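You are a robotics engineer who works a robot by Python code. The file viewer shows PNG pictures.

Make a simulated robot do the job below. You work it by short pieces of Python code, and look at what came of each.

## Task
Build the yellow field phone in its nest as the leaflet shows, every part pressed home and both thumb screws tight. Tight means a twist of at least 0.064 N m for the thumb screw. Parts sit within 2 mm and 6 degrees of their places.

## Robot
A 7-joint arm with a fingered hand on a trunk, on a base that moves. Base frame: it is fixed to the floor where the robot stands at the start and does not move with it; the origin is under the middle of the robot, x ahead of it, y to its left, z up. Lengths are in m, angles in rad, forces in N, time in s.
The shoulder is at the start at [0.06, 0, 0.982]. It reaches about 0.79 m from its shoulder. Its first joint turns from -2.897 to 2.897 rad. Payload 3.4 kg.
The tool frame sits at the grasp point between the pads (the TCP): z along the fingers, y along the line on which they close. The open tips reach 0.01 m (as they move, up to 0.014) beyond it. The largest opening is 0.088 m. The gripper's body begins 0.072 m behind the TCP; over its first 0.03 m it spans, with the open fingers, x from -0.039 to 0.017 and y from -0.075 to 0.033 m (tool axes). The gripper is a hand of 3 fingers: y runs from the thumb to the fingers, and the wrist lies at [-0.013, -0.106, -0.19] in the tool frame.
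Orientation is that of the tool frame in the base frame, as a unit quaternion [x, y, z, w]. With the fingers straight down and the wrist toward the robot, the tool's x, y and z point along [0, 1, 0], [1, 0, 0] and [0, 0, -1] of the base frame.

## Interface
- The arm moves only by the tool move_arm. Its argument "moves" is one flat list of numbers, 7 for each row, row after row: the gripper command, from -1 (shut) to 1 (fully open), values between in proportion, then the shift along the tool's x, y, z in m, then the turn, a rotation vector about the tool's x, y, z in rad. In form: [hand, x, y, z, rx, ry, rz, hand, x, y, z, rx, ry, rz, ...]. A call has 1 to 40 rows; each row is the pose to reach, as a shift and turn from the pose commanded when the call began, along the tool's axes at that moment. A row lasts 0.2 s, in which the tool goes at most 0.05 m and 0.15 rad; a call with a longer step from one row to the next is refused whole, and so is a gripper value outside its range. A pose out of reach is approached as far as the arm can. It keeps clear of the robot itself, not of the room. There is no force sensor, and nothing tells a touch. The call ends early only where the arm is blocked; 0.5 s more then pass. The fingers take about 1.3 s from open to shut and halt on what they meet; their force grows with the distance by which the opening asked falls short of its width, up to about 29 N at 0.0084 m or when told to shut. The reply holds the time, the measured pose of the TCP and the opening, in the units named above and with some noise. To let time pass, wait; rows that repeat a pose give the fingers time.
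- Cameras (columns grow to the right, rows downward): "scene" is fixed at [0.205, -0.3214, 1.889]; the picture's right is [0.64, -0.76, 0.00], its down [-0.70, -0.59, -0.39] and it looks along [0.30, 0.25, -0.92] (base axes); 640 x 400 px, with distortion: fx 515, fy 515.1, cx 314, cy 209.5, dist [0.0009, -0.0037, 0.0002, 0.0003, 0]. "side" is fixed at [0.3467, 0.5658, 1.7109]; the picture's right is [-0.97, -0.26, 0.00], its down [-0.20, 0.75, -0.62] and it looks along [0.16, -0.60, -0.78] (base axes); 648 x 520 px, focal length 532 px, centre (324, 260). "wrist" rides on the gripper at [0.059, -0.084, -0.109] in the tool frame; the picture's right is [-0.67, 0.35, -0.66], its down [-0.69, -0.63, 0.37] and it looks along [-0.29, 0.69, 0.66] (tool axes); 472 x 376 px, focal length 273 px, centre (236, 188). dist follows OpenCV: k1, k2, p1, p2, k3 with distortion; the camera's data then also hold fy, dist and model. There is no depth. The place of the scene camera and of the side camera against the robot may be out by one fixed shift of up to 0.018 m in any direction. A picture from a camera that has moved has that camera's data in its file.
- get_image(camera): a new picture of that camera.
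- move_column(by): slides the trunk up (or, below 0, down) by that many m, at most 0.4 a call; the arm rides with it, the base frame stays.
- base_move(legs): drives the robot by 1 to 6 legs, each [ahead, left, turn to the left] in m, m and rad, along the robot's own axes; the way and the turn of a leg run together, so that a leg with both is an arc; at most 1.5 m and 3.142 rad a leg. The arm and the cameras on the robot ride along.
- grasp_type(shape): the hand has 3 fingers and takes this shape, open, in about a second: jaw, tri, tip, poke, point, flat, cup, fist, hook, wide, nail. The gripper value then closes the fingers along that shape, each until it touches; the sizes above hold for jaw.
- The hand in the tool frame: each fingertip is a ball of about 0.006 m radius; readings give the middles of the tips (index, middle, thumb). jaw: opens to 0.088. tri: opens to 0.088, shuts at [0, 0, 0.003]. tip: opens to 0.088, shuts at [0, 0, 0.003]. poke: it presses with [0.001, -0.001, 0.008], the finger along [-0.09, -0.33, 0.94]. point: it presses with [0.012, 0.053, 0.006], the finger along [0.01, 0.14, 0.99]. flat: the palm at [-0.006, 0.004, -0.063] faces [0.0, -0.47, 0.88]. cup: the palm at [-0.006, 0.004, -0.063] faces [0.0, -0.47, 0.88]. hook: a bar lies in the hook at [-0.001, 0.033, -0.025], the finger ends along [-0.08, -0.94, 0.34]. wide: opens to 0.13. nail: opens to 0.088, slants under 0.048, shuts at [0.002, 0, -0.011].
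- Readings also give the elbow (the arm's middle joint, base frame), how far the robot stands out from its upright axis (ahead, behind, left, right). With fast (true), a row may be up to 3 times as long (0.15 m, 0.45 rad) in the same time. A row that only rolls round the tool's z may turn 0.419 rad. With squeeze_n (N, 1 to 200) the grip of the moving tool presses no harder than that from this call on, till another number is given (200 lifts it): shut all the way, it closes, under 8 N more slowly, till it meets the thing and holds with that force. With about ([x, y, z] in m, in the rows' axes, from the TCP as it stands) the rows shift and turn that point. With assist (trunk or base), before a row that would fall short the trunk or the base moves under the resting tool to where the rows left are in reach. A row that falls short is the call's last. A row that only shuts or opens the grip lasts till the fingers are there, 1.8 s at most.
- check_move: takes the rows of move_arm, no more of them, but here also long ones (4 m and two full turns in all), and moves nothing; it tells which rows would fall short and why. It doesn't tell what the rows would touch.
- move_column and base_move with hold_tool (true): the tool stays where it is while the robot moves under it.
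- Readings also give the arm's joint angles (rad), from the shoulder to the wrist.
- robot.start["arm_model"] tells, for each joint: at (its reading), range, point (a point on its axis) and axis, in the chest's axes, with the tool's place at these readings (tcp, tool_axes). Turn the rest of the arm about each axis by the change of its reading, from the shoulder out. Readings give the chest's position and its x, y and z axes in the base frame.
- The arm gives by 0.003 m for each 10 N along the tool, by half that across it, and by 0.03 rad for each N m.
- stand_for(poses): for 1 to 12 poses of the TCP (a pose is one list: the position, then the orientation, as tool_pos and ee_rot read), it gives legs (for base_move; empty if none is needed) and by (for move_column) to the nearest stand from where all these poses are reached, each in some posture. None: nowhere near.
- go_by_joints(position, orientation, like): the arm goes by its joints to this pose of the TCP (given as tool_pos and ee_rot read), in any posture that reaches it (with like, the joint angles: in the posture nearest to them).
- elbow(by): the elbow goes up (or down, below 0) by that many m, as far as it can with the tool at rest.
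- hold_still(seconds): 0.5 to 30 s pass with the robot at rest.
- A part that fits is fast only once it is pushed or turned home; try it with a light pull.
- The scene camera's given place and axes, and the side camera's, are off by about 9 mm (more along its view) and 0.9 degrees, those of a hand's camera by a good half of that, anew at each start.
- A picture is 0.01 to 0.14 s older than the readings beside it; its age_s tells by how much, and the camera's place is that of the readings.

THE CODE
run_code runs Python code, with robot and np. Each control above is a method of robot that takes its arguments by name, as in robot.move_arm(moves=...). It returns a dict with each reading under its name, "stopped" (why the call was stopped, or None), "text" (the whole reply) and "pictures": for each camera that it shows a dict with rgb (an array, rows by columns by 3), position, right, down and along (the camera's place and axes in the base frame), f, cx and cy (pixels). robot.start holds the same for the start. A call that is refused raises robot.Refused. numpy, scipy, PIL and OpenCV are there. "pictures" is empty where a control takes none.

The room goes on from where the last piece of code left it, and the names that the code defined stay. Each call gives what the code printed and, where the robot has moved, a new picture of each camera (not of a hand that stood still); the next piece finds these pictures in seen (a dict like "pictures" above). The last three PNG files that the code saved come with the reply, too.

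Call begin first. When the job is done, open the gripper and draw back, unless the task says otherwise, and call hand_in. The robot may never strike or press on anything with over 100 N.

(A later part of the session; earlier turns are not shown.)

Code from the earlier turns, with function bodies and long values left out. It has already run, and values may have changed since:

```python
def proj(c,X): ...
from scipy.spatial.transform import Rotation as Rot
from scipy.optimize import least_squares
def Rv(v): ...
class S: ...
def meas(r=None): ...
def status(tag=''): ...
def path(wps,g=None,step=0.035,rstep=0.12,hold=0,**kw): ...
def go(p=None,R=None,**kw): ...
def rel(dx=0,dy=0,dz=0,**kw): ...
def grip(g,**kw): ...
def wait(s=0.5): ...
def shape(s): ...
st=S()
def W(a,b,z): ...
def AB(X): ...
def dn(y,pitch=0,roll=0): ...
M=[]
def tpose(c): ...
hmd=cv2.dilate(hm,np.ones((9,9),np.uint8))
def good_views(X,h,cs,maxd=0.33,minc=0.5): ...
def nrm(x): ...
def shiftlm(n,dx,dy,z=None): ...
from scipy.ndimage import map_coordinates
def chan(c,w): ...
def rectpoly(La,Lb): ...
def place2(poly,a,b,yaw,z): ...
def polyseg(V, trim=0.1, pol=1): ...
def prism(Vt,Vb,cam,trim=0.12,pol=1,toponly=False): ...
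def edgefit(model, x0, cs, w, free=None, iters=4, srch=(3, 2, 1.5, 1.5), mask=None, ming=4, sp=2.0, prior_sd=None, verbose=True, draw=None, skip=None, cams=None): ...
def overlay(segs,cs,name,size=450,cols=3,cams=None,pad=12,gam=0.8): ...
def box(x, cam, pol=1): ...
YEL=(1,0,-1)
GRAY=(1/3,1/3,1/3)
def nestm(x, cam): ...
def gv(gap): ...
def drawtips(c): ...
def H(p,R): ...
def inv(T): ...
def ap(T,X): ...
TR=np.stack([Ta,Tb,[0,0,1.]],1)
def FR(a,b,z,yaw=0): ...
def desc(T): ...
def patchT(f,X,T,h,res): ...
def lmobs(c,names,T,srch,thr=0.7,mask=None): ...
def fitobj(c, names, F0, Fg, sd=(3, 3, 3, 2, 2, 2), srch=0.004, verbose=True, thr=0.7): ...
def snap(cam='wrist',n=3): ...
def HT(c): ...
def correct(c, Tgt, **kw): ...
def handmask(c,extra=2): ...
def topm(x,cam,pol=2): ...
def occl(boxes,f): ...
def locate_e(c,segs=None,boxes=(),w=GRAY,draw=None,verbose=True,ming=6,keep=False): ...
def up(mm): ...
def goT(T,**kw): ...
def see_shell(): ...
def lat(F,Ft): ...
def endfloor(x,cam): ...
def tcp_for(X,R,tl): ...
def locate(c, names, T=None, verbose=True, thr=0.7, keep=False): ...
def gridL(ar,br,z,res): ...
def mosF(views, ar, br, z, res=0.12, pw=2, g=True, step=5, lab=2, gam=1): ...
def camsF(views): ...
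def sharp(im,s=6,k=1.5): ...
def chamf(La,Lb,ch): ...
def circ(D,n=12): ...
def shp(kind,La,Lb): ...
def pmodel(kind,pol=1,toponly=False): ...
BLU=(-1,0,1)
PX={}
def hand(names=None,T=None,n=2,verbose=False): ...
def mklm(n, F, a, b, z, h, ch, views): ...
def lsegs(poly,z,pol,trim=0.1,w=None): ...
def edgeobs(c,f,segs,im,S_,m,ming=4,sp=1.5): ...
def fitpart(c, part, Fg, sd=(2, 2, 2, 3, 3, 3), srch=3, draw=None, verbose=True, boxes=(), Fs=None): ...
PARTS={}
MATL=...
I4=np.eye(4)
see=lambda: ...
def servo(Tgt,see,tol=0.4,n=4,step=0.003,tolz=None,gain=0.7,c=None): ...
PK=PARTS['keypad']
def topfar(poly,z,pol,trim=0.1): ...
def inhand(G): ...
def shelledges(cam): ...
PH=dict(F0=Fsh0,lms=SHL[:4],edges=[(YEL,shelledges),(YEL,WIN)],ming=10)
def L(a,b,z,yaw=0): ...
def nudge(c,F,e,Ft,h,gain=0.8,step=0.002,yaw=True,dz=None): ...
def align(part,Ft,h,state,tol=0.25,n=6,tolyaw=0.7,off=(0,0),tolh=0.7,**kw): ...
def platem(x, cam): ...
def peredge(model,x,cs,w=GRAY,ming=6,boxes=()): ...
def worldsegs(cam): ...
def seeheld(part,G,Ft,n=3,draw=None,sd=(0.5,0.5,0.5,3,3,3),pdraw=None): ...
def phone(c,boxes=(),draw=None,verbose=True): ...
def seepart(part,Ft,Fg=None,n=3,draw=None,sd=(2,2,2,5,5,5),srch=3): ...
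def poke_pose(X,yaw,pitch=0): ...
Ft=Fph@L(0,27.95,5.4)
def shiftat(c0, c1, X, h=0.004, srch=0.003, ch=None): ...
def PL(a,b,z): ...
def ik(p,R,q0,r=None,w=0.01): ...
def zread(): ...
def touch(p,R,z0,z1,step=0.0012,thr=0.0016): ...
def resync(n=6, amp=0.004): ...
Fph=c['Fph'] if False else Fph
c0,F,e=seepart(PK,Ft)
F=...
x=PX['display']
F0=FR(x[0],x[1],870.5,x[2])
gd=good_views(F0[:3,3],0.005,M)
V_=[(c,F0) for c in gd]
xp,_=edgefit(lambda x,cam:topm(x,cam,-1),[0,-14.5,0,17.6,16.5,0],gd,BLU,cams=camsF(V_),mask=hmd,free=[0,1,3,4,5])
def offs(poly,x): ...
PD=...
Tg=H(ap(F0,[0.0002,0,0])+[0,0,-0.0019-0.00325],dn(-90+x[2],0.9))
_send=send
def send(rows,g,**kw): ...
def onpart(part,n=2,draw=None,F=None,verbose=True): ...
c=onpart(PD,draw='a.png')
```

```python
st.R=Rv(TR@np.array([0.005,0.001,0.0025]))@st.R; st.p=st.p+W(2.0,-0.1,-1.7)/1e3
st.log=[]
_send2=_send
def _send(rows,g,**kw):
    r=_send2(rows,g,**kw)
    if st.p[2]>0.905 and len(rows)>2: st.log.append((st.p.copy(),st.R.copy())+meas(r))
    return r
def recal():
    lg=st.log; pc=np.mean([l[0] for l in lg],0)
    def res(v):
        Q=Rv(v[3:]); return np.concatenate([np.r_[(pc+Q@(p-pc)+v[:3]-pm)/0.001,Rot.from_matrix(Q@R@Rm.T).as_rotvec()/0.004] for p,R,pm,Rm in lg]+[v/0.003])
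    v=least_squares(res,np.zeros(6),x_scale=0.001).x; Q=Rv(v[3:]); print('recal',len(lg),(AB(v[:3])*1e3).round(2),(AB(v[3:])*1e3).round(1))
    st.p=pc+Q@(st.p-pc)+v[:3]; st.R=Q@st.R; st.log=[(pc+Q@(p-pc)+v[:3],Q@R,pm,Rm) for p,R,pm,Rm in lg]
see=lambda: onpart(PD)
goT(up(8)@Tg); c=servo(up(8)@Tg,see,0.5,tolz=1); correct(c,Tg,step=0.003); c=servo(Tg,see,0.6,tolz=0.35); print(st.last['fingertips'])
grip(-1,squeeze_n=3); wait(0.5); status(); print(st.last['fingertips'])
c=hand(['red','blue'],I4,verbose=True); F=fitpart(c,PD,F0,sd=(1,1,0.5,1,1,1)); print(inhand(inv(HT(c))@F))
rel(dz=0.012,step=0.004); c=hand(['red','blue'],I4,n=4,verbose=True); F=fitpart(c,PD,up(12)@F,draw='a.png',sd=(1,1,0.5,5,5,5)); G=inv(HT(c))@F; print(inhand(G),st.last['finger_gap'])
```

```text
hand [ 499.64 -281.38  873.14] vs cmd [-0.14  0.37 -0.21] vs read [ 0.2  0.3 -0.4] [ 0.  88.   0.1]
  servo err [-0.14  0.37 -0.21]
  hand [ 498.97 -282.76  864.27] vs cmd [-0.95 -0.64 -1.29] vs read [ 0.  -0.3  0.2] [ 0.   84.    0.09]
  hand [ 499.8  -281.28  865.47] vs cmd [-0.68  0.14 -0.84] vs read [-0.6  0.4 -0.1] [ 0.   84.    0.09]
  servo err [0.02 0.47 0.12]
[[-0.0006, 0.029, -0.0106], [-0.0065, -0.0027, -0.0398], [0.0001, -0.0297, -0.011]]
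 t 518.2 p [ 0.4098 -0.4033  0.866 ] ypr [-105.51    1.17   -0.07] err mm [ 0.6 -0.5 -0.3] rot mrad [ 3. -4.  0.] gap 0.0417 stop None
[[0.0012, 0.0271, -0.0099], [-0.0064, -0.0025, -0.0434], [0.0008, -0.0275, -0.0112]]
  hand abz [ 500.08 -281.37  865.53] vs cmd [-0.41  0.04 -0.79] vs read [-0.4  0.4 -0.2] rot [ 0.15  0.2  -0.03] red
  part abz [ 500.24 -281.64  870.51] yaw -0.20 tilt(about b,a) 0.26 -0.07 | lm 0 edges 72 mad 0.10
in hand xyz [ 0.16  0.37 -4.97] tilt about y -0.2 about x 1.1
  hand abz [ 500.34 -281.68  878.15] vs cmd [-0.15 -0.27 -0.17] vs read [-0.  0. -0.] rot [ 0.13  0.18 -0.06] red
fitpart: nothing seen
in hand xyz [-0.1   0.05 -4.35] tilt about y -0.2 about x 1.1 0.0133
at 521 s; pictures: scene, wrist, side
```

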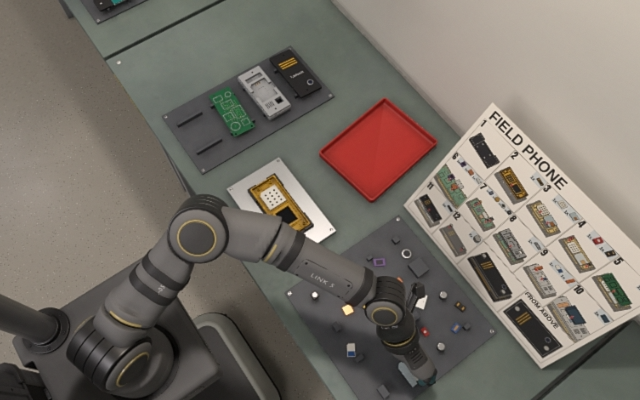

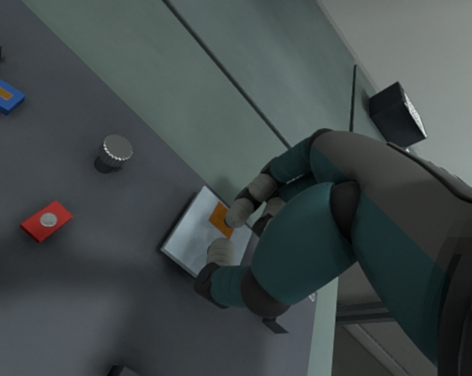

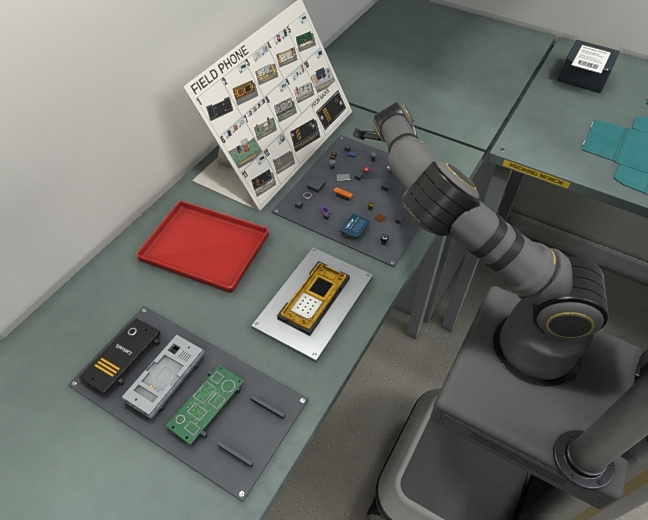

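```python
grip(gv(0.047),squeeze_n=200); c=hand(['red','blue'],I4,n=3,verbose=True); F1=fitpart(c,PD,F0,sd=(3,3,0.05,0.05,0.05,5),draw='a.png')
def yawof(F): R=TR.T@F[:3,:3]; return np.degrees(np.arctan2(R[1,0],R[0,0]))
Tg=H(ap(F1,[-0.0003,0,0])+[0,0,-0.0032-0.00325],dn(-90+yawof(F1),0.9))
see=lambda: onpart(PD,F=F1)
correct(c,up(3)@Tg,step=0.003); c=see(); correct(c,Tg); c=servo(Tg,see,0.6,tolz=0.35,c=None); print(st.last['fingertips'])
grip(-1,squeeze_n=3); wait(0.5); status(); print(st.last['fingertips'])
c=hand(['red','blue'],I4,verbose=True); F=fitpart(c,PD,F1,sd=(1,1,0.5,1,1,1)); print(inhand(inv(HT(c))@F))
rel(dz=0.004,step=0.002); c=hand(['red','blue'],I4,n=4,verbose=True); F=fitpart(c,PD,up(4)@F,draw='b.png',sd=(1,1,0.5,5,5,5)); G=inv(HT(c))@F; print(inhand(G),st.last['finger_gap'])
```

```text
hand abz [ 500.33 -281.68  878.15] vs cmd [-0.15 -0.27 -0.17] vs read [-0.  0. -0.] rot [ 0.13  0.18 -0.06] red
  part abz [ 500.62 -283.25  870.5 ] yaw -0.14 tilt(about b,a) -0.00 -0.01 | lm 0 edges 99 mad 0.11
  hand [ 499.79 -283.04  866.93] vs cmd [-0.69 -0.06 -0.29] vs read [ 0.7  0.4 -0.5] [ 0.   79.    0.11]
  hand [ 500.78 -283.65  863.96] vs cmd [-0.23 -0.45 -0.38] vs read [-0.4  0.2  0.2] [ 0.   68.    0.11]
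  servo err [ 0.46 -0.4  -0.1 ]
[[0.0008, 0.0298, -0.0095], [-0.0072, -0.0021, -0.0401], [0.0004, -0.0296, -0.0104]]
 t 526.5 p [ 0.4095 -0.4049  0.8644] ypr [-104.93    0.77    0.33] err mm [ 0.3 -0.3  0.1] rot mrad [-0.  2. -3.] gap 0.0416 stop None
[[-0.0002, 0.0273, -0.0106], [-0.007, -0.0032, -0.0439], [-0.0003, -0.0278, -0.0114]]
  hand abz [ 500.94 -283.39  864.24] vs cmd [-0.07 -0.2  -0.1 ] vs read [ 0.4 -0.   0. ] rot [-0.02 -0.08  0.11] red
  part abz [ 500.79 -282.96  870.42] yaw 0.23 tilt(about b,a) 0.33 0.14 | lm 0 edges 73 mad 0.11
in hand xyz [-0.12 -0.35 -6.19] tilt about y -0.6 about x 0.9
  hand abz [ 501.22 -283.73  867.56] vs cmd [ 0.2  -0.53 -0.77] vs read [-0.1  0.  -0. ] rot [-0.02 -0.12  0.1 ] red
  part abz [ 501.45 -282.6   874.12] yaw 0.63 tilt(about b,a) 4.93 0.22 | lm 0 edges 54 mad 0.08
in hand xyz [ 0.27 -1.04 -6.57] tilt about y -5.2 about x 1.0 0.0414
at 529 s; pictures: scene, wrist, side, a.png, b.png
```

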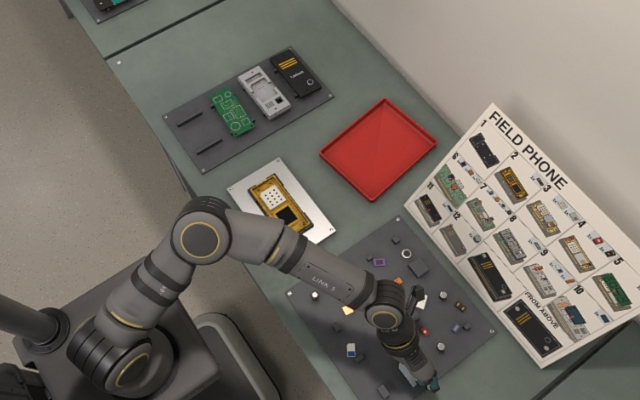

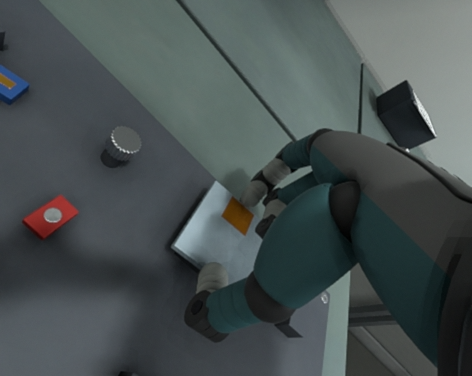

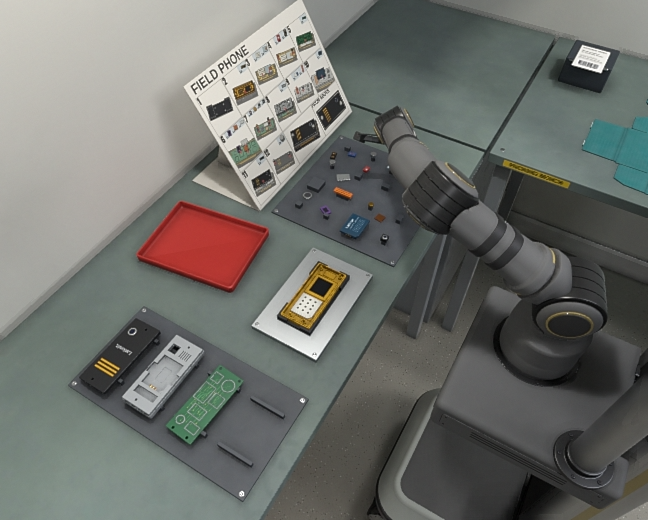

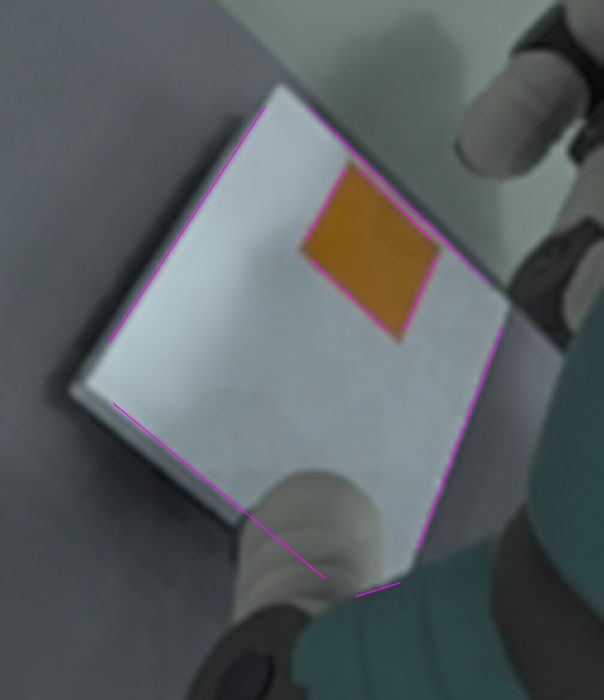

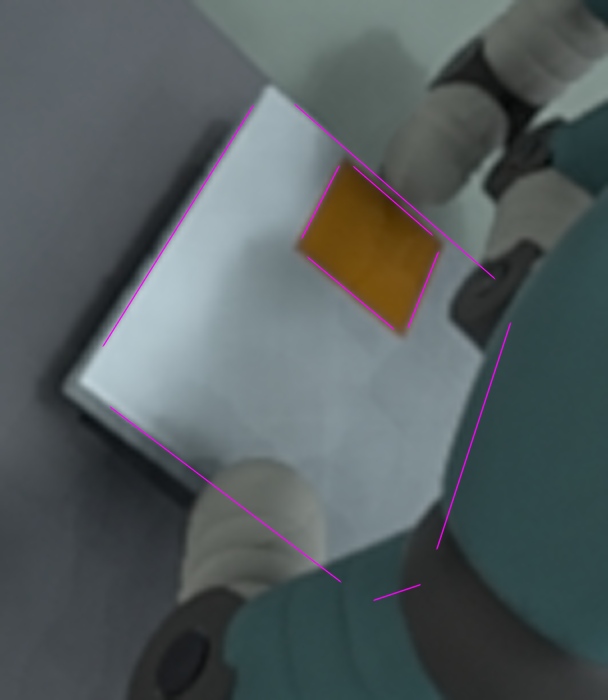

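```python
lib18=r'''
def edgeobs(c,f,segs,im,S_,m,ming=4,sp=1.5):
    # pol: +-1 signed step, +-2 any step, +-3 innermost step of that sign
    ts=np.arange(-S_-0.5,S_+0.51,0.125); ob=[]; tg=ts[4:-4]
    for k,(p,q,pol) in enumerate(segs):
        if pol==0: continue
        u,v=proj(f,p),proj(f,q); Ln_=np.linalg.norm(v-u)
        if Ln_<0.5 or Ln_>900: continue
        n=max(1,int(Ln_/sp)); tt=(np.arange(n)+0.5)/n; uv=proj(f,p+(q-p)*tt[:,None]); d=(v-u)/Ln_; nn=np.array([d[1],-d[0]])
        okk=(uv[:,0]>5)&(uv[:,0]<467)&(uv[:,1]>5)&(uv[:,1]<371)
        okk&=m[np.clip(uv[:,1],0,375).astype(int),np.clip(uv[:,0],0,471).astype(int)]==0
        os_=(-1.6,-0.8,0,0.8,1.6) if Ln_>10 else (-0.7,0,0.7)
        for t,pt in zip(tt[okk],uv[okk]):
            pr=0
            for o_ in os_:
                s_=pt+o_*d+ts[:,None]*nn; pr=pr+map_coordinates(im,[s_[:,1]-0.5,s_[:,0]-0.5],order=1)/len(os_)
            g=(pr[8:]-pr[:-8]); g=np.abs(g) if abs(pol)==2 else g*np.sign(pol); j=g.argmax()
            if abs(pol)==3:
                pk=[i for i in range(1,len(g)-1) if g[i]>=g[max(i-4,0):i+5].max() and g[i]>max(ming,0.3*g.max())]
                if not pk: continue
                j=pk[-1]
            if g[j]<ming or j==0 or j==len(g)-1: continue
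            w_=3 if abs(pol)==3 else 6
            lo=max(j-w_,0);hi=min(j+w_+1,len(g)); ww=np.clip(g[lo:hi]-0.7*g[j],0,None)
            ob.append((k,t,pt+nn*(ww@tg[lo:hi])/ww.sum(),nn))
    return ob
def topall(poly,z,pol,trim=0.1):
    sg=lsegs(poly,z,pol,trim)
    def fn(cam):
        return [(p,q,pl if np.cross(q-p,[0,0,1.])@(cam-p)<0 else 3*pl) for p,q,pl in sg]
    return fn
'''
open('lib18.py','w').write(lib18); exec(lib18)
PD['edges'][0]=(GRAY,topall(chamf(44.2,48.1,6),0,1))
for cc in st.shots[-5:]: 
    Fx=fitpart(cc,PD,F if cc is c else F1,sd=(2,2,2,5,5,5),draw='b.png'); print(inhand(inv(HT(cc))@Fx))
F=Fx; G=inv(HT(c))@F
rel(dz=0.010,step=0.003); c=hand(['red','blue'],I4,n=4,verbose=True); F=fitpart(c,PD,HT(c)@G,draw='a.png',sd=(1,1,1,5,5,5)); G=inv(HT(c))@F; print(inhand(G),st.last['finger_gap'])
```

```text
part abz [ 500.66 -283.16  870.58] yaw 0.11 tilt(about b,a) -0.05 -0.12 | lm 0 edges 161 mad 0.11
in hand xyz [0.35 1.31 7.61] tilt about y 0.1 about x 1.1
  part abz [ 500.86 -282.78  871.19] yaw 0.11 tilt(about b,a) 0.22 0.58 | lm 0 edges 138 mad 0.10
in hand xyz [ 1.07 -0.17 -4.27] tilt about y -0.2 about x 1.8
  part abz [ 500.6  -283.21  870.73] yaw 0.19 tilt(about b,a) 0.20 0.59 | lm 0 edges 127 mad 0.02
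in hand xyz [-0.14 -0.35 -6.78] tilt about y -0.5 about x 1.4
  part abz [ 500.66 -283.22  870.21] yaw 0.26 tilt(about b,a) 0.51 0.34 | lm 0 edges 130 mad 0.10
in hand xyz [-0.25 -0.09 -5.98] tilt about y -0.8 about x 1.1
  part abz [ 501.17 -283.43  873.13] yaw -0.09 tilt(about b,a) 5.93 -0.24 | lm 0 edges 113 mad 0.08
in hand xyz [-0.02 -0.22 -5.57] tilt about y -6.2 about x 0.6
  hand abz [ 500.79 -283.82  877.15] vs cmd [-0.23 -0.62 -1.18] vs read [ 0.1  0.5 -0.2] rot [-0.03 -0.13  0.11] red
  part abz [ 500.86 -284.17  882.61] yaw -0.53 tilt(about b,a) 6.81 0.87 | lm 0 edges 108 mad 0.11
in hand xyz [ 0.1   0.43 -5.45] tilt about y -7.1 about x 1.8 0.0414
at 530 s; pictures: scene, wrist, side, b.png, a.png
```

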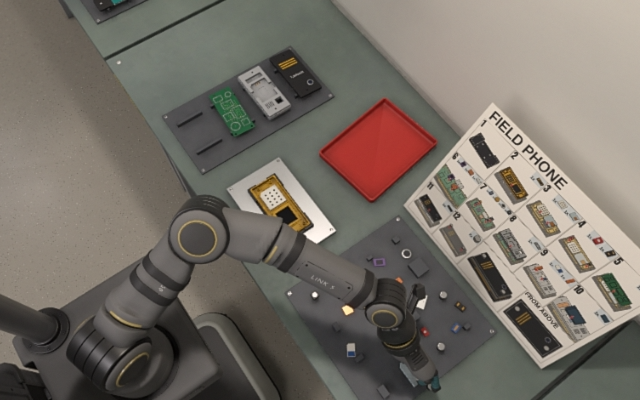

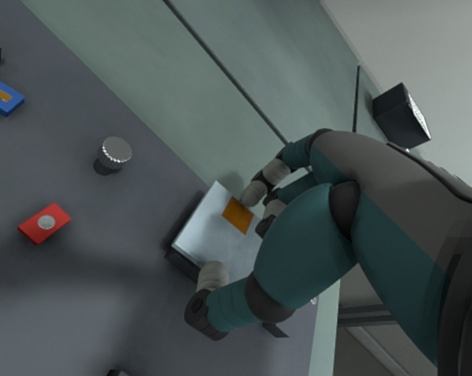

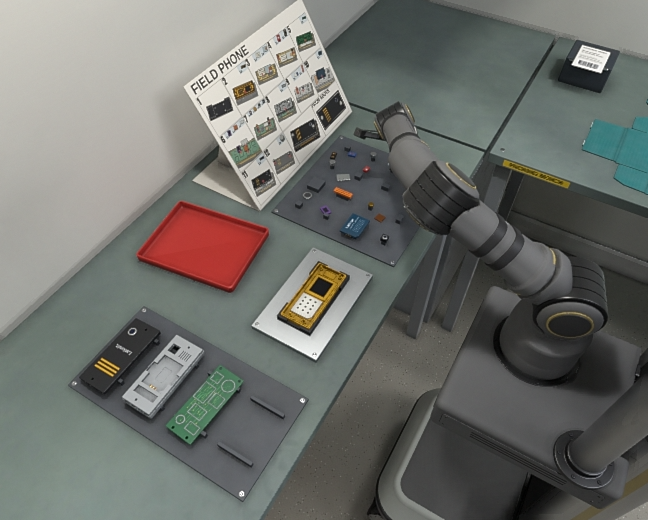

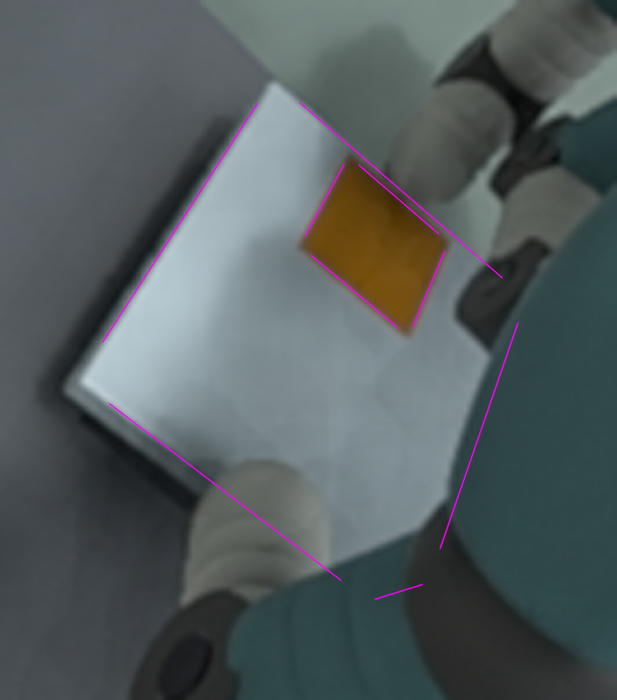

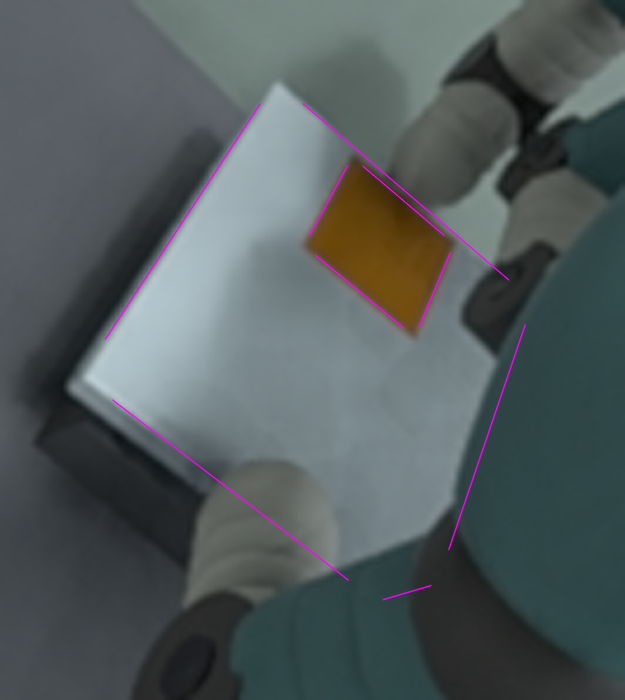

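```python
Fph=Fph@L(-0.5,0.05,0)
PH['lms']=[]; 
Ft=Fph@L(0,-24.0,6.5)
rel(dz=0.015,step=0.004)
Tg=up(9)@Ft@inv(G)
path([(np.r_[Tg[:2,3],0.897],Tg[:3,:3])],step=0.015); goT(Tg,step=0.005); print(st.last['joint angles'],st.last['finger_gap'])
c,F,e=seeheld(PD,G,Ft,draw='a.png',pdraw='b.png',sd=(1,1,1,5,5,5)); print(inhand(inv(HT(c))@F))
```

```text
[-1.466, 1.11, -1.374, 1.794, 0.44, 1.119, 1.646] 0.0414
  ab h [-0.64  0.51  8.62] tilt [0. 2.] yaw -0.12 | [ 0.15  0.44 -5.22] [  0.   123.     0.02] | h-cmd [-0.6  0.4 -0.2] h-read [-0.3 -0.6  0. ] shell [ 0.08 -0.11  0.02]
in hand xyz [ 0.15  0.44 -5.22] tilt about y -9.0 about x 1.7
at 539 s; pictures: scene, wrist, side, bw.png, b.png, a.png
```

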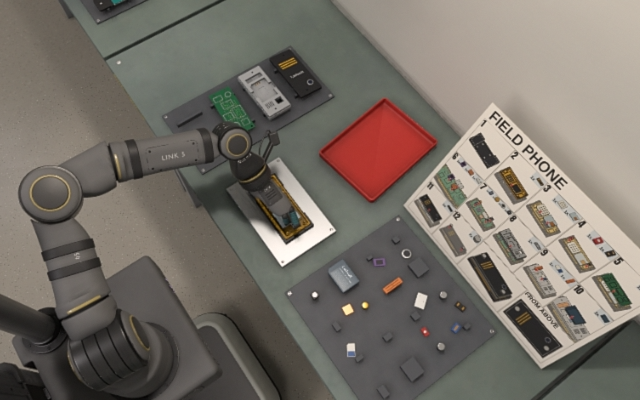

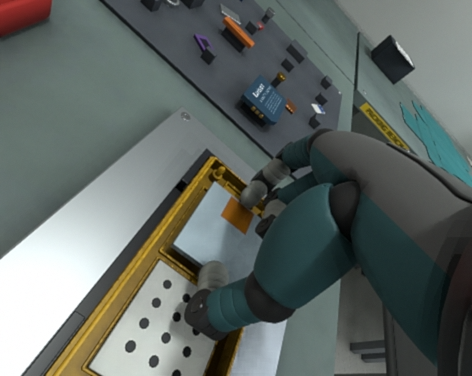

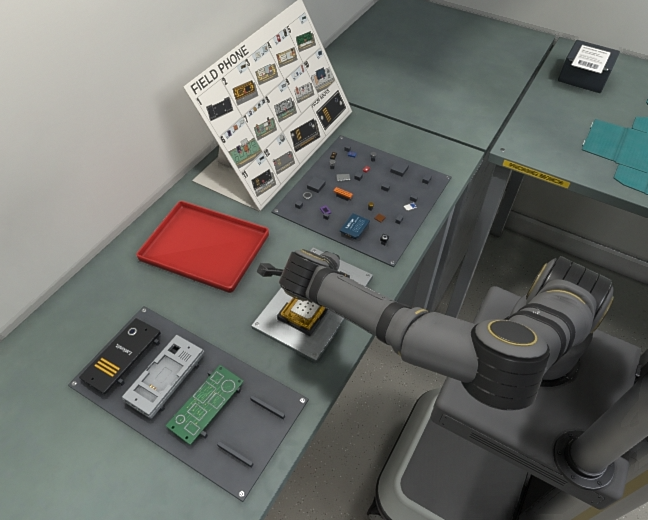

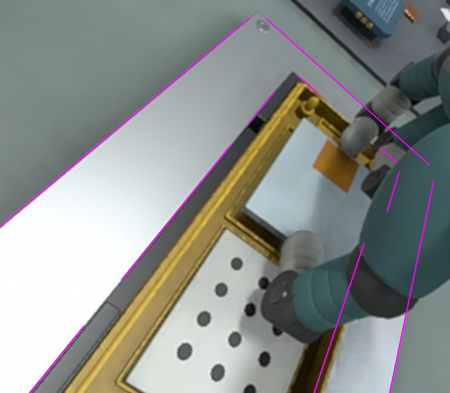

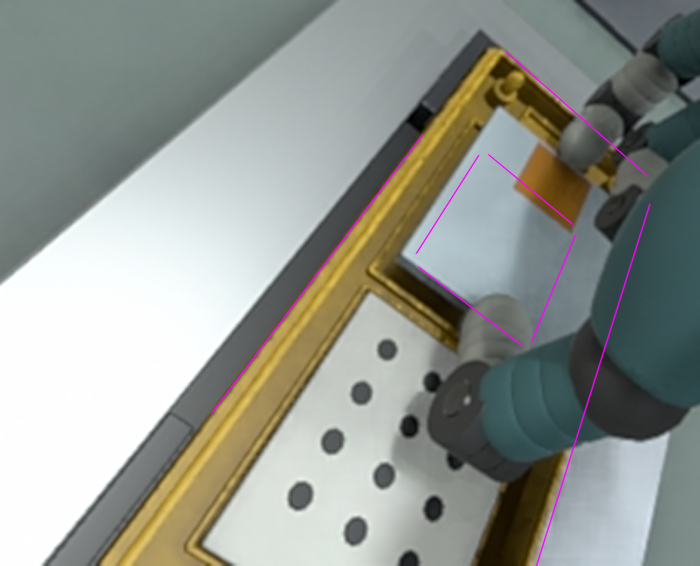

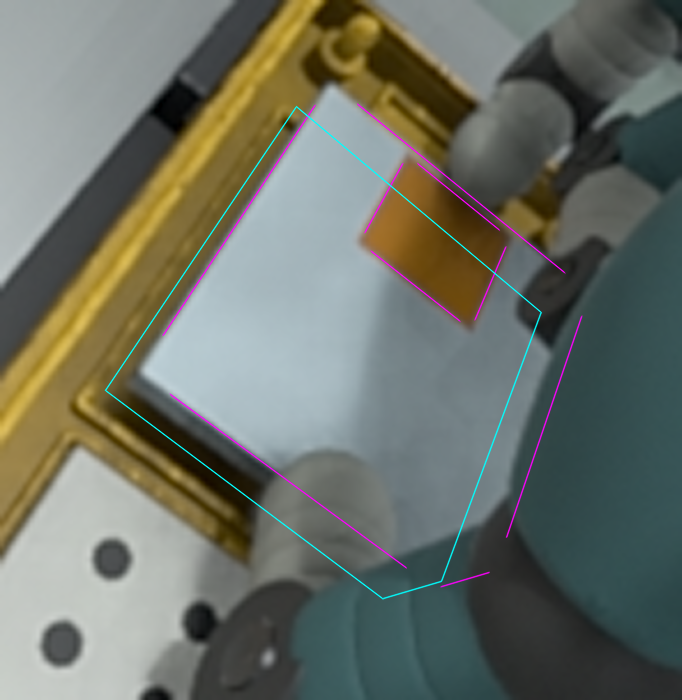

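```python
PH['edges']=[(YEL,shelledges)]
def lower(part,Ft,state,hs,off=(0,0),gain=0.6,thr=0.9,**kw):
    c,F,e=state; b0=(c['P'][2]-c['cp'][2])*1e3
    for h in hs:
        e2=e.copy(); e2[:2]-=off
        nudge(c,F,e2,Ft,h,gain=gain,step=0.0015,yaw=False); c,F,e=seeheld(part,inv(HT(c))@F,Ft,**kw)
        if (c['P'][2]-c['cp'][2])*1e3-b0>thr: print('  contact'); break
    return c,F,e
c,F,e=align(PD,Ft,3.8,(c,F,e),tol=0.35,n=3,off=(0.15,0.1))
c,F,e=lower(PD,Ft,(c,F,e),(2,0.8,0),off=(0.15,0.1),draw='a.png')
```

```text
ab h [-0.69  0.54  2.6 ] tilt [-0.1  2.3] yaw 0.05 | [-0.01  0.58 -5.07] [  0.   126.     0.09] | h-cmd [-1.1  0.7 -1.2] h-read [0.4 0.2 0.3] shell [ 0.05 -0.3  -0.01]
  ab h [ 0.16 -0.4   4.25] tilt [-0.2  2.6] yaw -0.01 | [-0.01  0.71 -4.92] [  0.   126.     0.02] | h-cmd [-1.   0.4 -0.6] h-read [-0.4 -0.  -0.2] shell [ 0.01 -0.16 -0.01]
  ab h [-0.26  0.32  3.63] tilt [-0.4  2.9] yaw 0.04 | [-0.09  0.87 -4.77] [  0.   126.     0.05] | h-cmd [-1.3  0.9 -0.6] h-read [0.6 0.2 0.3] shell [ 0.04 -0.19 -0.04]
  ab h [-0.09  0.1   1.31] tilt [-0.3  2.6] yaw -0.0 | [-0.16  0.89 -4.66] [  0.   126.     0.02] | h-cmd [-1.4  0.9 -1.2] h-read [-0.1 -0.3 -0.2] shell [ 0.03 -0.12 -0.02]
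  ab h [-0.09  0.06  1.26] tilt [-0.4  2.6] yaw -0.01 | [-0.18  0.93 -4.6 ] [  0.   126.     0.02] | h-cmd [-1.5  0.9 -0.7] h-read [-0.  -0.3 -0.2] shell [ 0.02 -0.12 -0.02]
  ab h [-0.12 -0.56  0.43] tilt [-0.1  0.6] yaw -0.02 | [-0.17  1.03 -4.72] [  0.   127.     0.02] | h-cmd [-1.8  0.2 -0.3] h-read [-0.  -0.1  1.1] shell [ 0.   -0.25 -0.03]
at 546 s; pictures: scene, wrist, side, a.png
```

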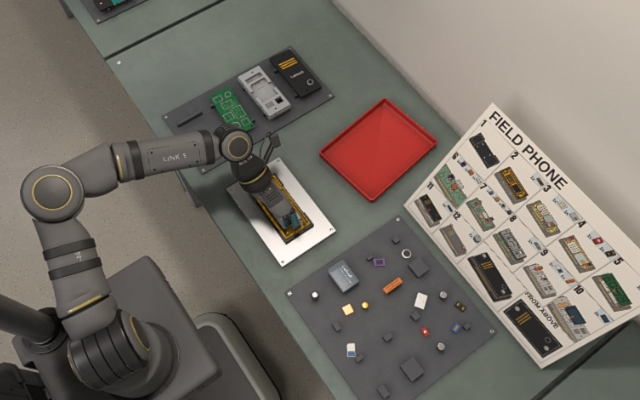

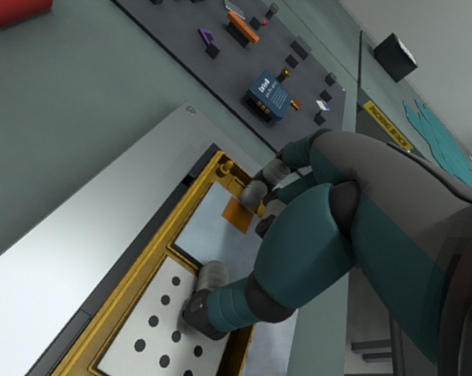

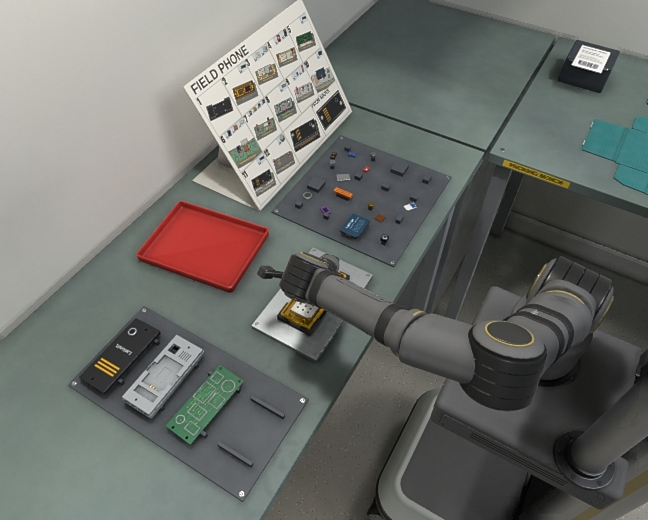

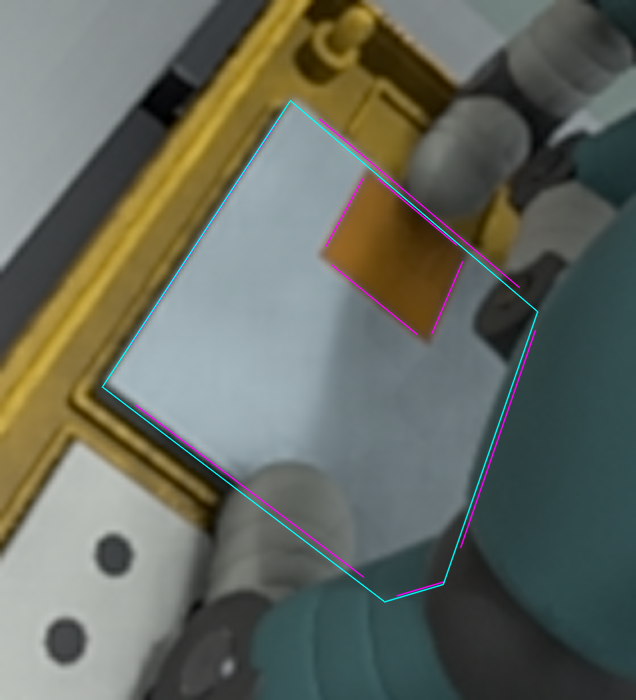

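```python
grip(gv(0.046),squeeze_n=200); c,F,e=seepart(PD,Ft); rel(dz=0.03,step=0.006); c,F,e=seepart(PD,Ft)
shape('poke'); grip(-1)
lib19=r'''
POKE=np.array([0.0022,0.0,0.0030])
def poke_pose(X,yaw,pitch=0):
    R=dn(yaw,pitch); return H(X+[0,0,0.006]-R@POKE,R)
def press(X,force,yaw=0,pitch=0,see=None,back=12):
    Tp=poke_pose(X,yaw,pitch)
    goT(up(back)@Tp,step=0.02); goT(up(3)@Tp,step=0.005); wait(0.5); c=snap(n=1); phone(c,verbose=False); b=c['P']-c['cp']
    go(Tp[:3,3]-b*[1,1,1]+[0,0,0.001],step=0.002)
    go(Tp[:3,3]-b-[0,0,force*0.0003],step=0.0012); wait(0.5); c=snap(n=2); phone(c,verbose=False)
    print('  pressed: tip at',(ap(inv(Fph),ap(HT(c),POKE))*1e3-[0,0,6]).round(2),'force %.0f N'%((c['P'][2]-c['cp'][2]-b[2])/0.0003))
    if see: see()
    go(Tp[:3,3]-b+[0,0,0.002],step=0.002); go(Tp[:3,3]-b+[0,0,back/1e3],step=0.006)
    return c
'''
open('lib19.py','w').write(lib19); exec(lib19)
go(W(0.49,0.12,0.92),dn(-30)); print(st.last['joint angles'])
press(Ft[:3,3],40,yaw=-30); c,F,e=seepart(PD,Ft,draw='a.png')
Fk=Fph@L(0,27.95,5.5); press(Fk[:3,3],40,yaw=-30); c,F,e=seepart(PK,Fk,draw='b.png')
```

```text
seat: ab h [-0.19 -0.18 -0.9 ] tilt [0.2 0.3] yaw 0.16 [  0.  148.    0.1] | h-cmd [-1.9 -0.1 -0. ] shell [ 0.02 -0.15 -0.03]
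  seat: ab h [-0.28 -0.02 -0.76] tilt [-0.1 -0.1] yaw 0.25 [  0.   171.     0.04] | h-cmd [-1.9  0.9 -0.9] shell [0.12 0.01 0.  ]
[-1.651, 0.576, -1.438, 2.112, 0.171, 0.496, 0.759]
  pressed: tip at [  2.58 -25.31   5.18] force 36 N
  seat: ab h [ 0.71 -0.56 -1.03] tilt [-0.3  0.5] yaw -0.55 [  0.   142.     0.12] | h-cmd [-1.2  0.6 -1.2] shell [0.43 0.02 0.02]
  pressed: tip at [ 1.81 26.75  4.66] force 37 N
  seat: ab h [ 0.61  0.01 -0.14] tilt [0.1 0.4] yaw -0.3 [ 8.   40.    0.15] | h-cmd [-1.2  0.6 -0.5] shell [ 0.68 -0.1  -0.06]
at 573 s; pictures: scene, wrist, side, a.png, b.png
```

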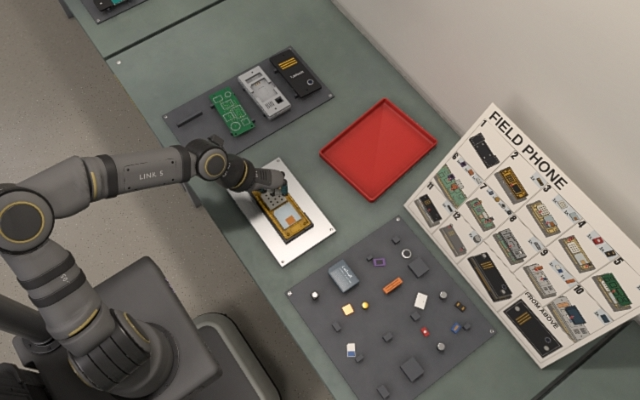

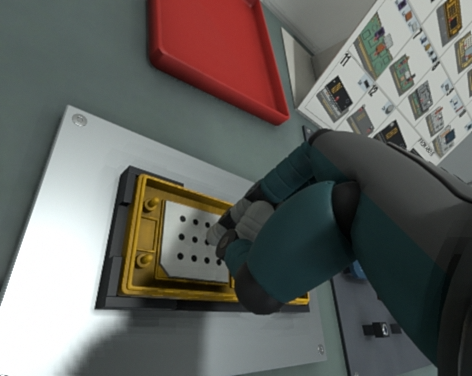

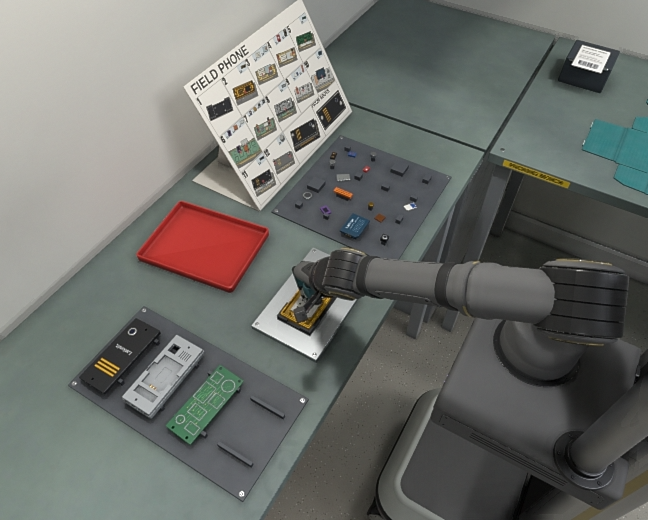

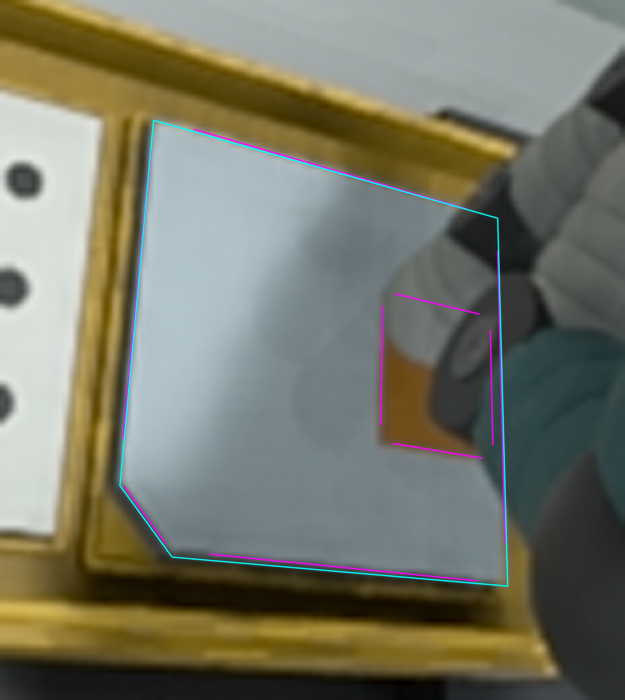

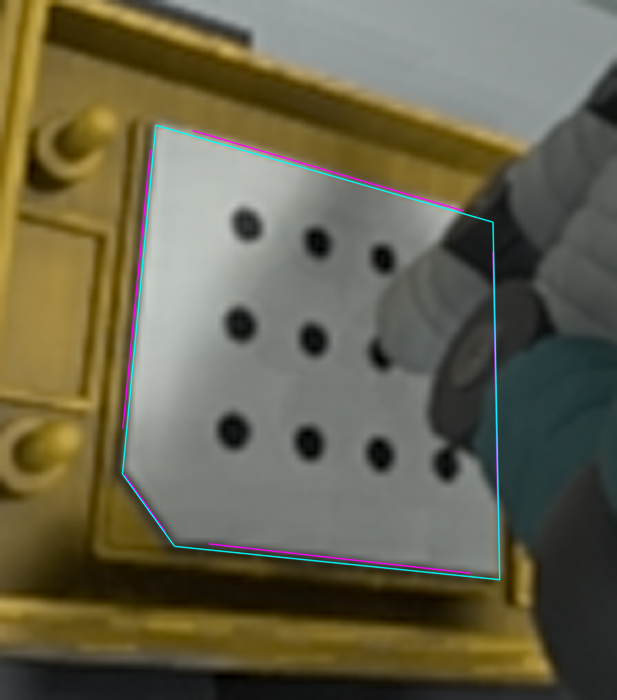

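```python
def dragtest(X,pts,refs,yaw=0,f=1.3,amp=2.5,dirs=((1,0),(-1,0)),back=12):
    Tp=poke_pose(X,yaw); goT(up(back)@Tp,step=0.02); goT(up(3)@Tp,step=0.005); wait(0.5); c=snap(n=1); phone(c,verbose=False); b=c['P']-c['cp']
    p=Tp[:3,3]-b-[0,0,f/1e3]; go(p,step=0.0012); D=[]
    for da,db in dirs:
        go(p+W(da*amp/1e3,db*amp/1e3,0),step=0.001); wait(0.5); c=snap(n=3); phone(c,verbose=False); D.append(c)
        a_=[shiftat(D[0],c,X_,h_,ch=ch) for X_,h_,ch in pts]; r_=[shiftat(D[0],c,X_,h_,ch=ch) for X_,h_,ch in refs]
        print((da,db),'load',(AB(c['P']-c['cp']-b)*1e3).round(1),'part',[(x.tolist(),s_) for x,s_ in a_],'ref',[(x.tolist(),s_) for x,s_ in r_])
    go(p,step=0.0015); go(Tp[:3,3]-b+[0,0,back/1e3],step=0.004); return D
Fd=Fph@L(0,-24,5.6)
D=dragtest(Fd[:3,3],[(PL(-18,-2,5.6),0.004,2),(PL(21,-1,5.6),0.003,2)],[(PL(-15,60.5,7),0.005,0),(PL(15,60.5,7),0.005,0),(PL(0.8,21,5.3),0.004,None)],yaw=-30)
recal()
```

```text
(1, 0) load [0.3 1.2 2.1] part [([-0.02, -0.04], 0.97), ([0.22, -0.03], 0.98)] ref [([-0.02, 0.02], 0.91), ([-0.04, -0.01], 0.97), ([0.07, -0.0], 0.98)]
(-1, 0) load [ 2.  -0.1  2.8] part [([-0.85, -0.96], 0.91), ([-0.51, -0.66], 0.97)] ref [([-1.09, -0.57], 0.88), ([-0.95, -0.33], 0.95), ([-0.72, -0.58], 0.98)]
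recal 1 [-0.77 -0.33 -0.36] [-0.1 -1.   1.4]
at 583 s; pictures: scene, wrist, side
```

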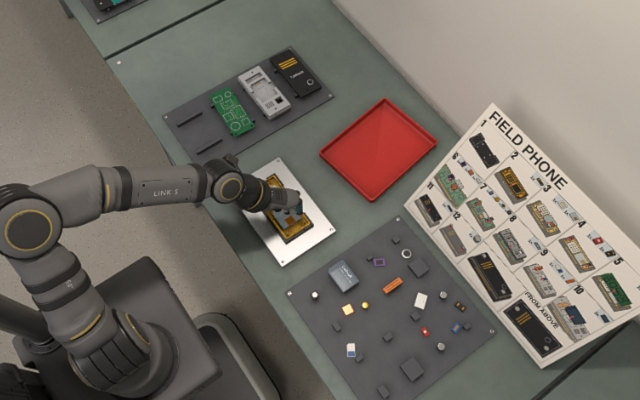

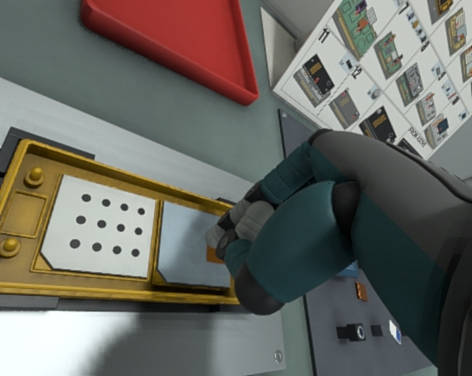

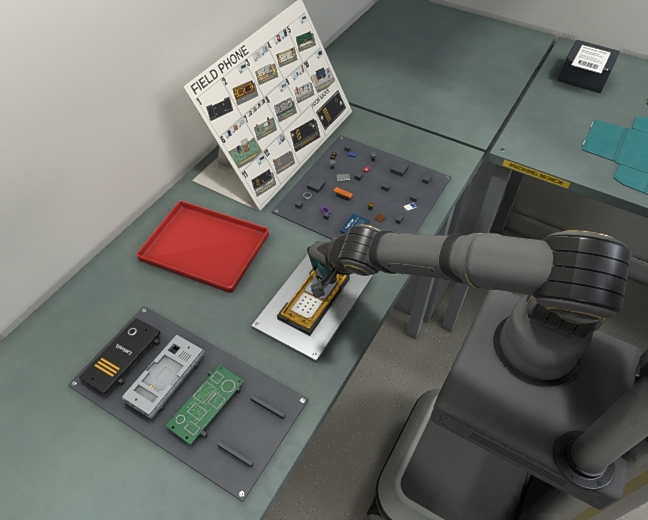

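```python
refs=[(PL(-15,60.5,7),0.005,0),(PL(15,60.5,7),0.005,0)]
D=dragtest(Fd[:3,3],[(PL(-18,-2,5.6),0.004,2),(PL(21,-1,5.6),0.003,2)],refs+[(PL(0.8,21,5.3),0.004,None)],yaw=-30,f=0.5,amp=5,dirs=((1,0),(-1,0),(1,0)))
D=dragtest(Fk[:3,3],[(PL(0.8,39,5.3),0.004,None),(PL(-10,39,5.3),0.004,None)],refs,yaw=-30,f=0.5,amp=5,dirs=((1,0),(-1,0),(1,0)))
```

```text
(1, 0) load [-0.2  0.5  1. ] part [([-0.05, 0.02], 0.98), ([0.09, -0.03], 0.98)] ref [([-0.03, 0.04], 0.97), ([-0.04, -0.01], 0.97), ([0.02, -0.0], 0.99)]
(-1, 0) load [-0.   0.4  1.1] part [([-1.05, -0.93], 0.87), ([-0.79, -0.8], 0.96)] ref [([-0.55, 2.57], 0.59), ([-0.52, -0.16], 0.91), ([-0.45, -0.19], 0.99)]
(1, 0) load [-0.3  0.3 -0.3] part [([-0.29, 0.29], 0.96), ([-0.1, 0.17], 0.98)] ref [([-0.27, 0.05], 0.94), ([-0.21, 0.29], 0.96), ([-0.22, 0.19], 0.99)]
(1, 0) load [-0.5  0.8  1.3] part [([0.07, -0.02], 0.97), ([0.04, -0.0], 0.99)] ref [([0.0, 0.02], 0.96), ([-0.07, 0.06], 0.96)]
(-1, 0) load [0.3 0.4 0.6] part [([-1.24, -0.25], 0.98), ([-1.28, -0.24], 0.98)] ref [([-0.56, 0.08], 0.81), ([-0.7, -0.0], 0.91)]
(1, 0) load [-0.2  0.5  1.6] part [([-0.42, -0.23], 0.97), ([-0.48, -0.19], 0.99)] ref [([-0.5, 0.03], 0.94), ([-0.51, 0.01], 0.93)]
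at 611 s; pictures: scene, wrist, side
```

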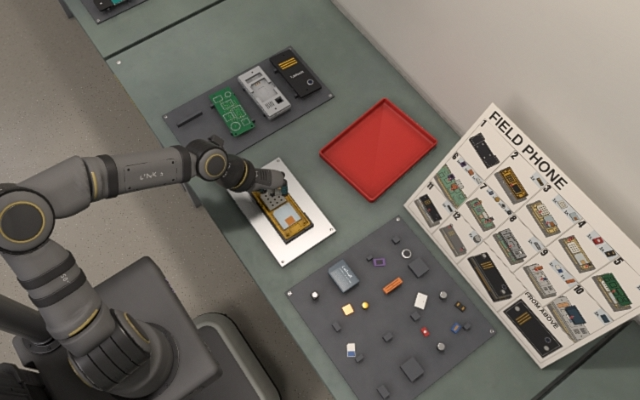

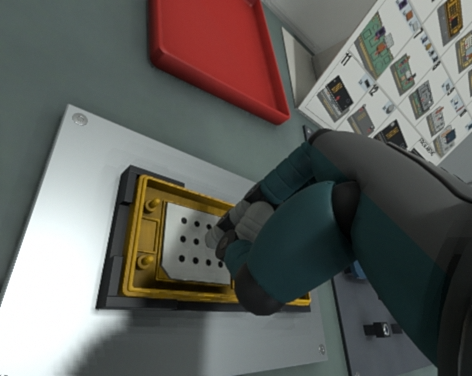

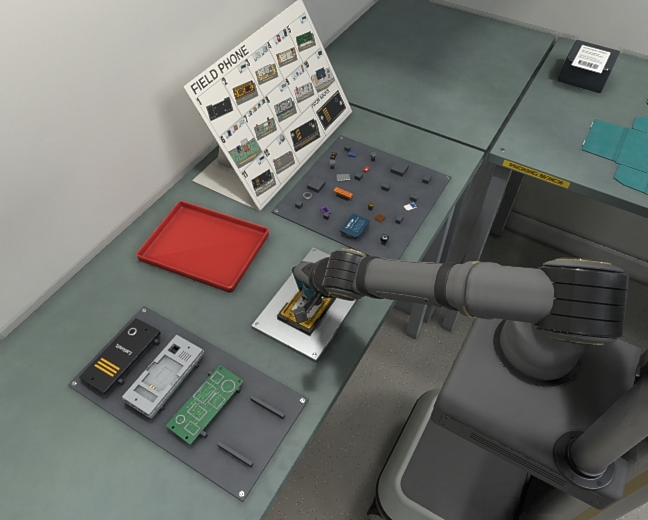

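```python
lib20=r'''
RG=(1,-1,0)
def nailx(gap): return np.interp(gap,[4,12,22,30,40],[2.4,2.0,1.6,0.9,0.1])
def nailpose(F,w,depth,yaw,pitch=None,dx=0):
    # F: top-face frame of the part; w: width pinched (mm); depth: nails' lowest point below the top face (mm)
    pitch=np.degrees(0.75/(w+1)) if pitch is None else pitch
    R=dn(yaw,pitch); tl=np.array([nailx(w-6)+dx,-0.4,-3.55])/1e3
    return H(F[:3,3]-[0,0,depth/1e3]-R@tl,R)
def yawof(F): R=TR.T@F[:3,:3]; return np.degrees(np.arctan2(R[1,0],R[0,0]))
def fitmark(F0,views,x0,w,pol,kind='r',free=None):
    V_=[(c,F0) for c in views]
    m=lambda x,cam: polyseg(place2(shp(kind,x[3],x[4]),*x[:3],x[5]),0.02 if kind=='o' else 0.1,pol)
    x,_=edgefit(m,x0,views,w,cams=camsF(V_),mask=hmd,free=free or ([0,1,3,5] if kind=='o' else [0,1,3,4,5]),sp=1.0,ming=3,prior_sd=[2,2,1,2,2,0.3])
    return (w,lsegs(shp(kind,x[3],x[4])+x[:2],x[5],pol,0.02 if kind=='o' else 0.1))
def onpart(part,n=2,draw=None,F=None,verbose=True,lms=None):
    wait(0.5); c=snap(n=n); F0=part['F0'] if F is None else F; pr,_=tpose(c)
    # height: blend of readings and command, then any landmarks in sight, then the part itself
    c['pr']=(pr+np.array([0,0,0.4*(c['cp'][2]-0.0004-pr[2])]),c['pr'][1]); seen_=locate(c,MATL,verbose=False) if lms is None else locate(c,lms,verbose=False)
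    p0,R0_=tpose(c)
    Fx=fitpart(c,part,F0,sd=(0.8,0.8,0.15,0.04,0.04,0.3),verbose=False,draw=draw)
    p0=p0+F0[:3,3]-Fx[:3,3]; c['P'],c['Rt']=p0,R0_
    if verbose: print('  hand',(AB(c['P'])*1000).round(2),'vs cmd',(AB(c['P']-c['cp'])*1000).round(2),'vs read',(AB(c['P']-pr)*1000).round(1),np.round(st.fq,2),[n for n,_,_ in lmobs(c,MATL,np.eye(4),0.002)])
    return c
def held(part,G,sd=(0.3,0.4,0.4,6,6,4),draw=None,n=3,c=None):
    if c is None: wait(0.5); c=snap(n=n)
    F=fitpart(c,part,HT(c)@G,sd=sd,draw=draw,verbose=False,srch=2.5); G2=inv(HT(c))@F
    print(' ',inhand(G2),'yaw %.1f'%(np.degrees(np.arctan2(G2[1,0],G2[0,0]))),np.round(st.fq,2),'gap',st.last['finger_gap'],(c['tips'][[0,2]]*1e3).round(1).tolist())
    return c,G2
'''
open('lib20.py','w').write(lib20); exec(lib20)
x=PX['red']; F0=FR(x[0],x[1],858.25,x[2]); gd=good_views(F0[:3,3],0.005,M)
PR=PARTS['red']=dict(F0=F0,size=(16,10.5,4.0),edges=[(RG,topall(rectpoly(16.0,10.5),0,1)),fitmark(F0,gd,[0,0,0,6.5,6.5,0.1],(0,0.5,0.5),1,'o')])
for c in gd: fitpart(c,PR,F0,sd=(1,1,0.2,0.1,0.1,3))
MATL.remove('red')
rel(dz=0.03); shape('nail'); grip(gv(0.016))
Tg=nailpose(F0,10.5,3.5,x[2]-90)
path([(W(0.55,0.0,0.93),dn(-20)),(Tg[:3,3]+[0,0,0.06],Tg[:3,:3])]); goT(up(10)@Tg,step=0.015); print(st.last['joint angles'])
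c=onpart(PR,draw='a.png')
```

```text
[0.15 0.13 0.   6.13 6.5  0.16] n 96 mad 0.14 inl 0.98
  part abz [ 566.91 -242.61  858.28] yaw 83.87 tilt(about b,a) 0.00 -0.00 | lm 0 edges 50 mad 0.17
  part abz [ 567.14 -242.64  858.27] yaw 84.61 tilt(about b,a) 0.00 -0.00 | lm 0 edges 46 mad 0.12
  part abz [ 567.09 -242.69  858.27] yaw 84.03 tilt(about b,a) 0.00 -0.00 | lm 0 edges 40 mad 0.36
  part abz [ 566.98 -242.71  858.26] yaw 83.84 tilt(about b,a) 0.00 -0.01 | lm 0 edges 40 mad 0.25
  part abz [ 567.09 -242.62  858.26] yaw 84.07 tilt(about b,a) 0.01 -0.00 | lm 0 edges 44 mad 0.20
  part abz [ 567.15 -242.42  858.25] yaw 85.10 tilt(about b,a) 0.01 -0.00 | lm 0 edges 28 mad 0.34
[0.527, 0.684, -0.168, 1.545, 1.068, 0.506, -1.379]
  hand [ 567.15 -246.37  860.35] vs cmd [-0.4  -1.2  -0.88] vs read [-0.7 -0.9  0.3] [ 0.   37.    0.24] ['shield', 'black', 'antenna']
at 620 s; pictures: scene, wrist, side, a.png
```

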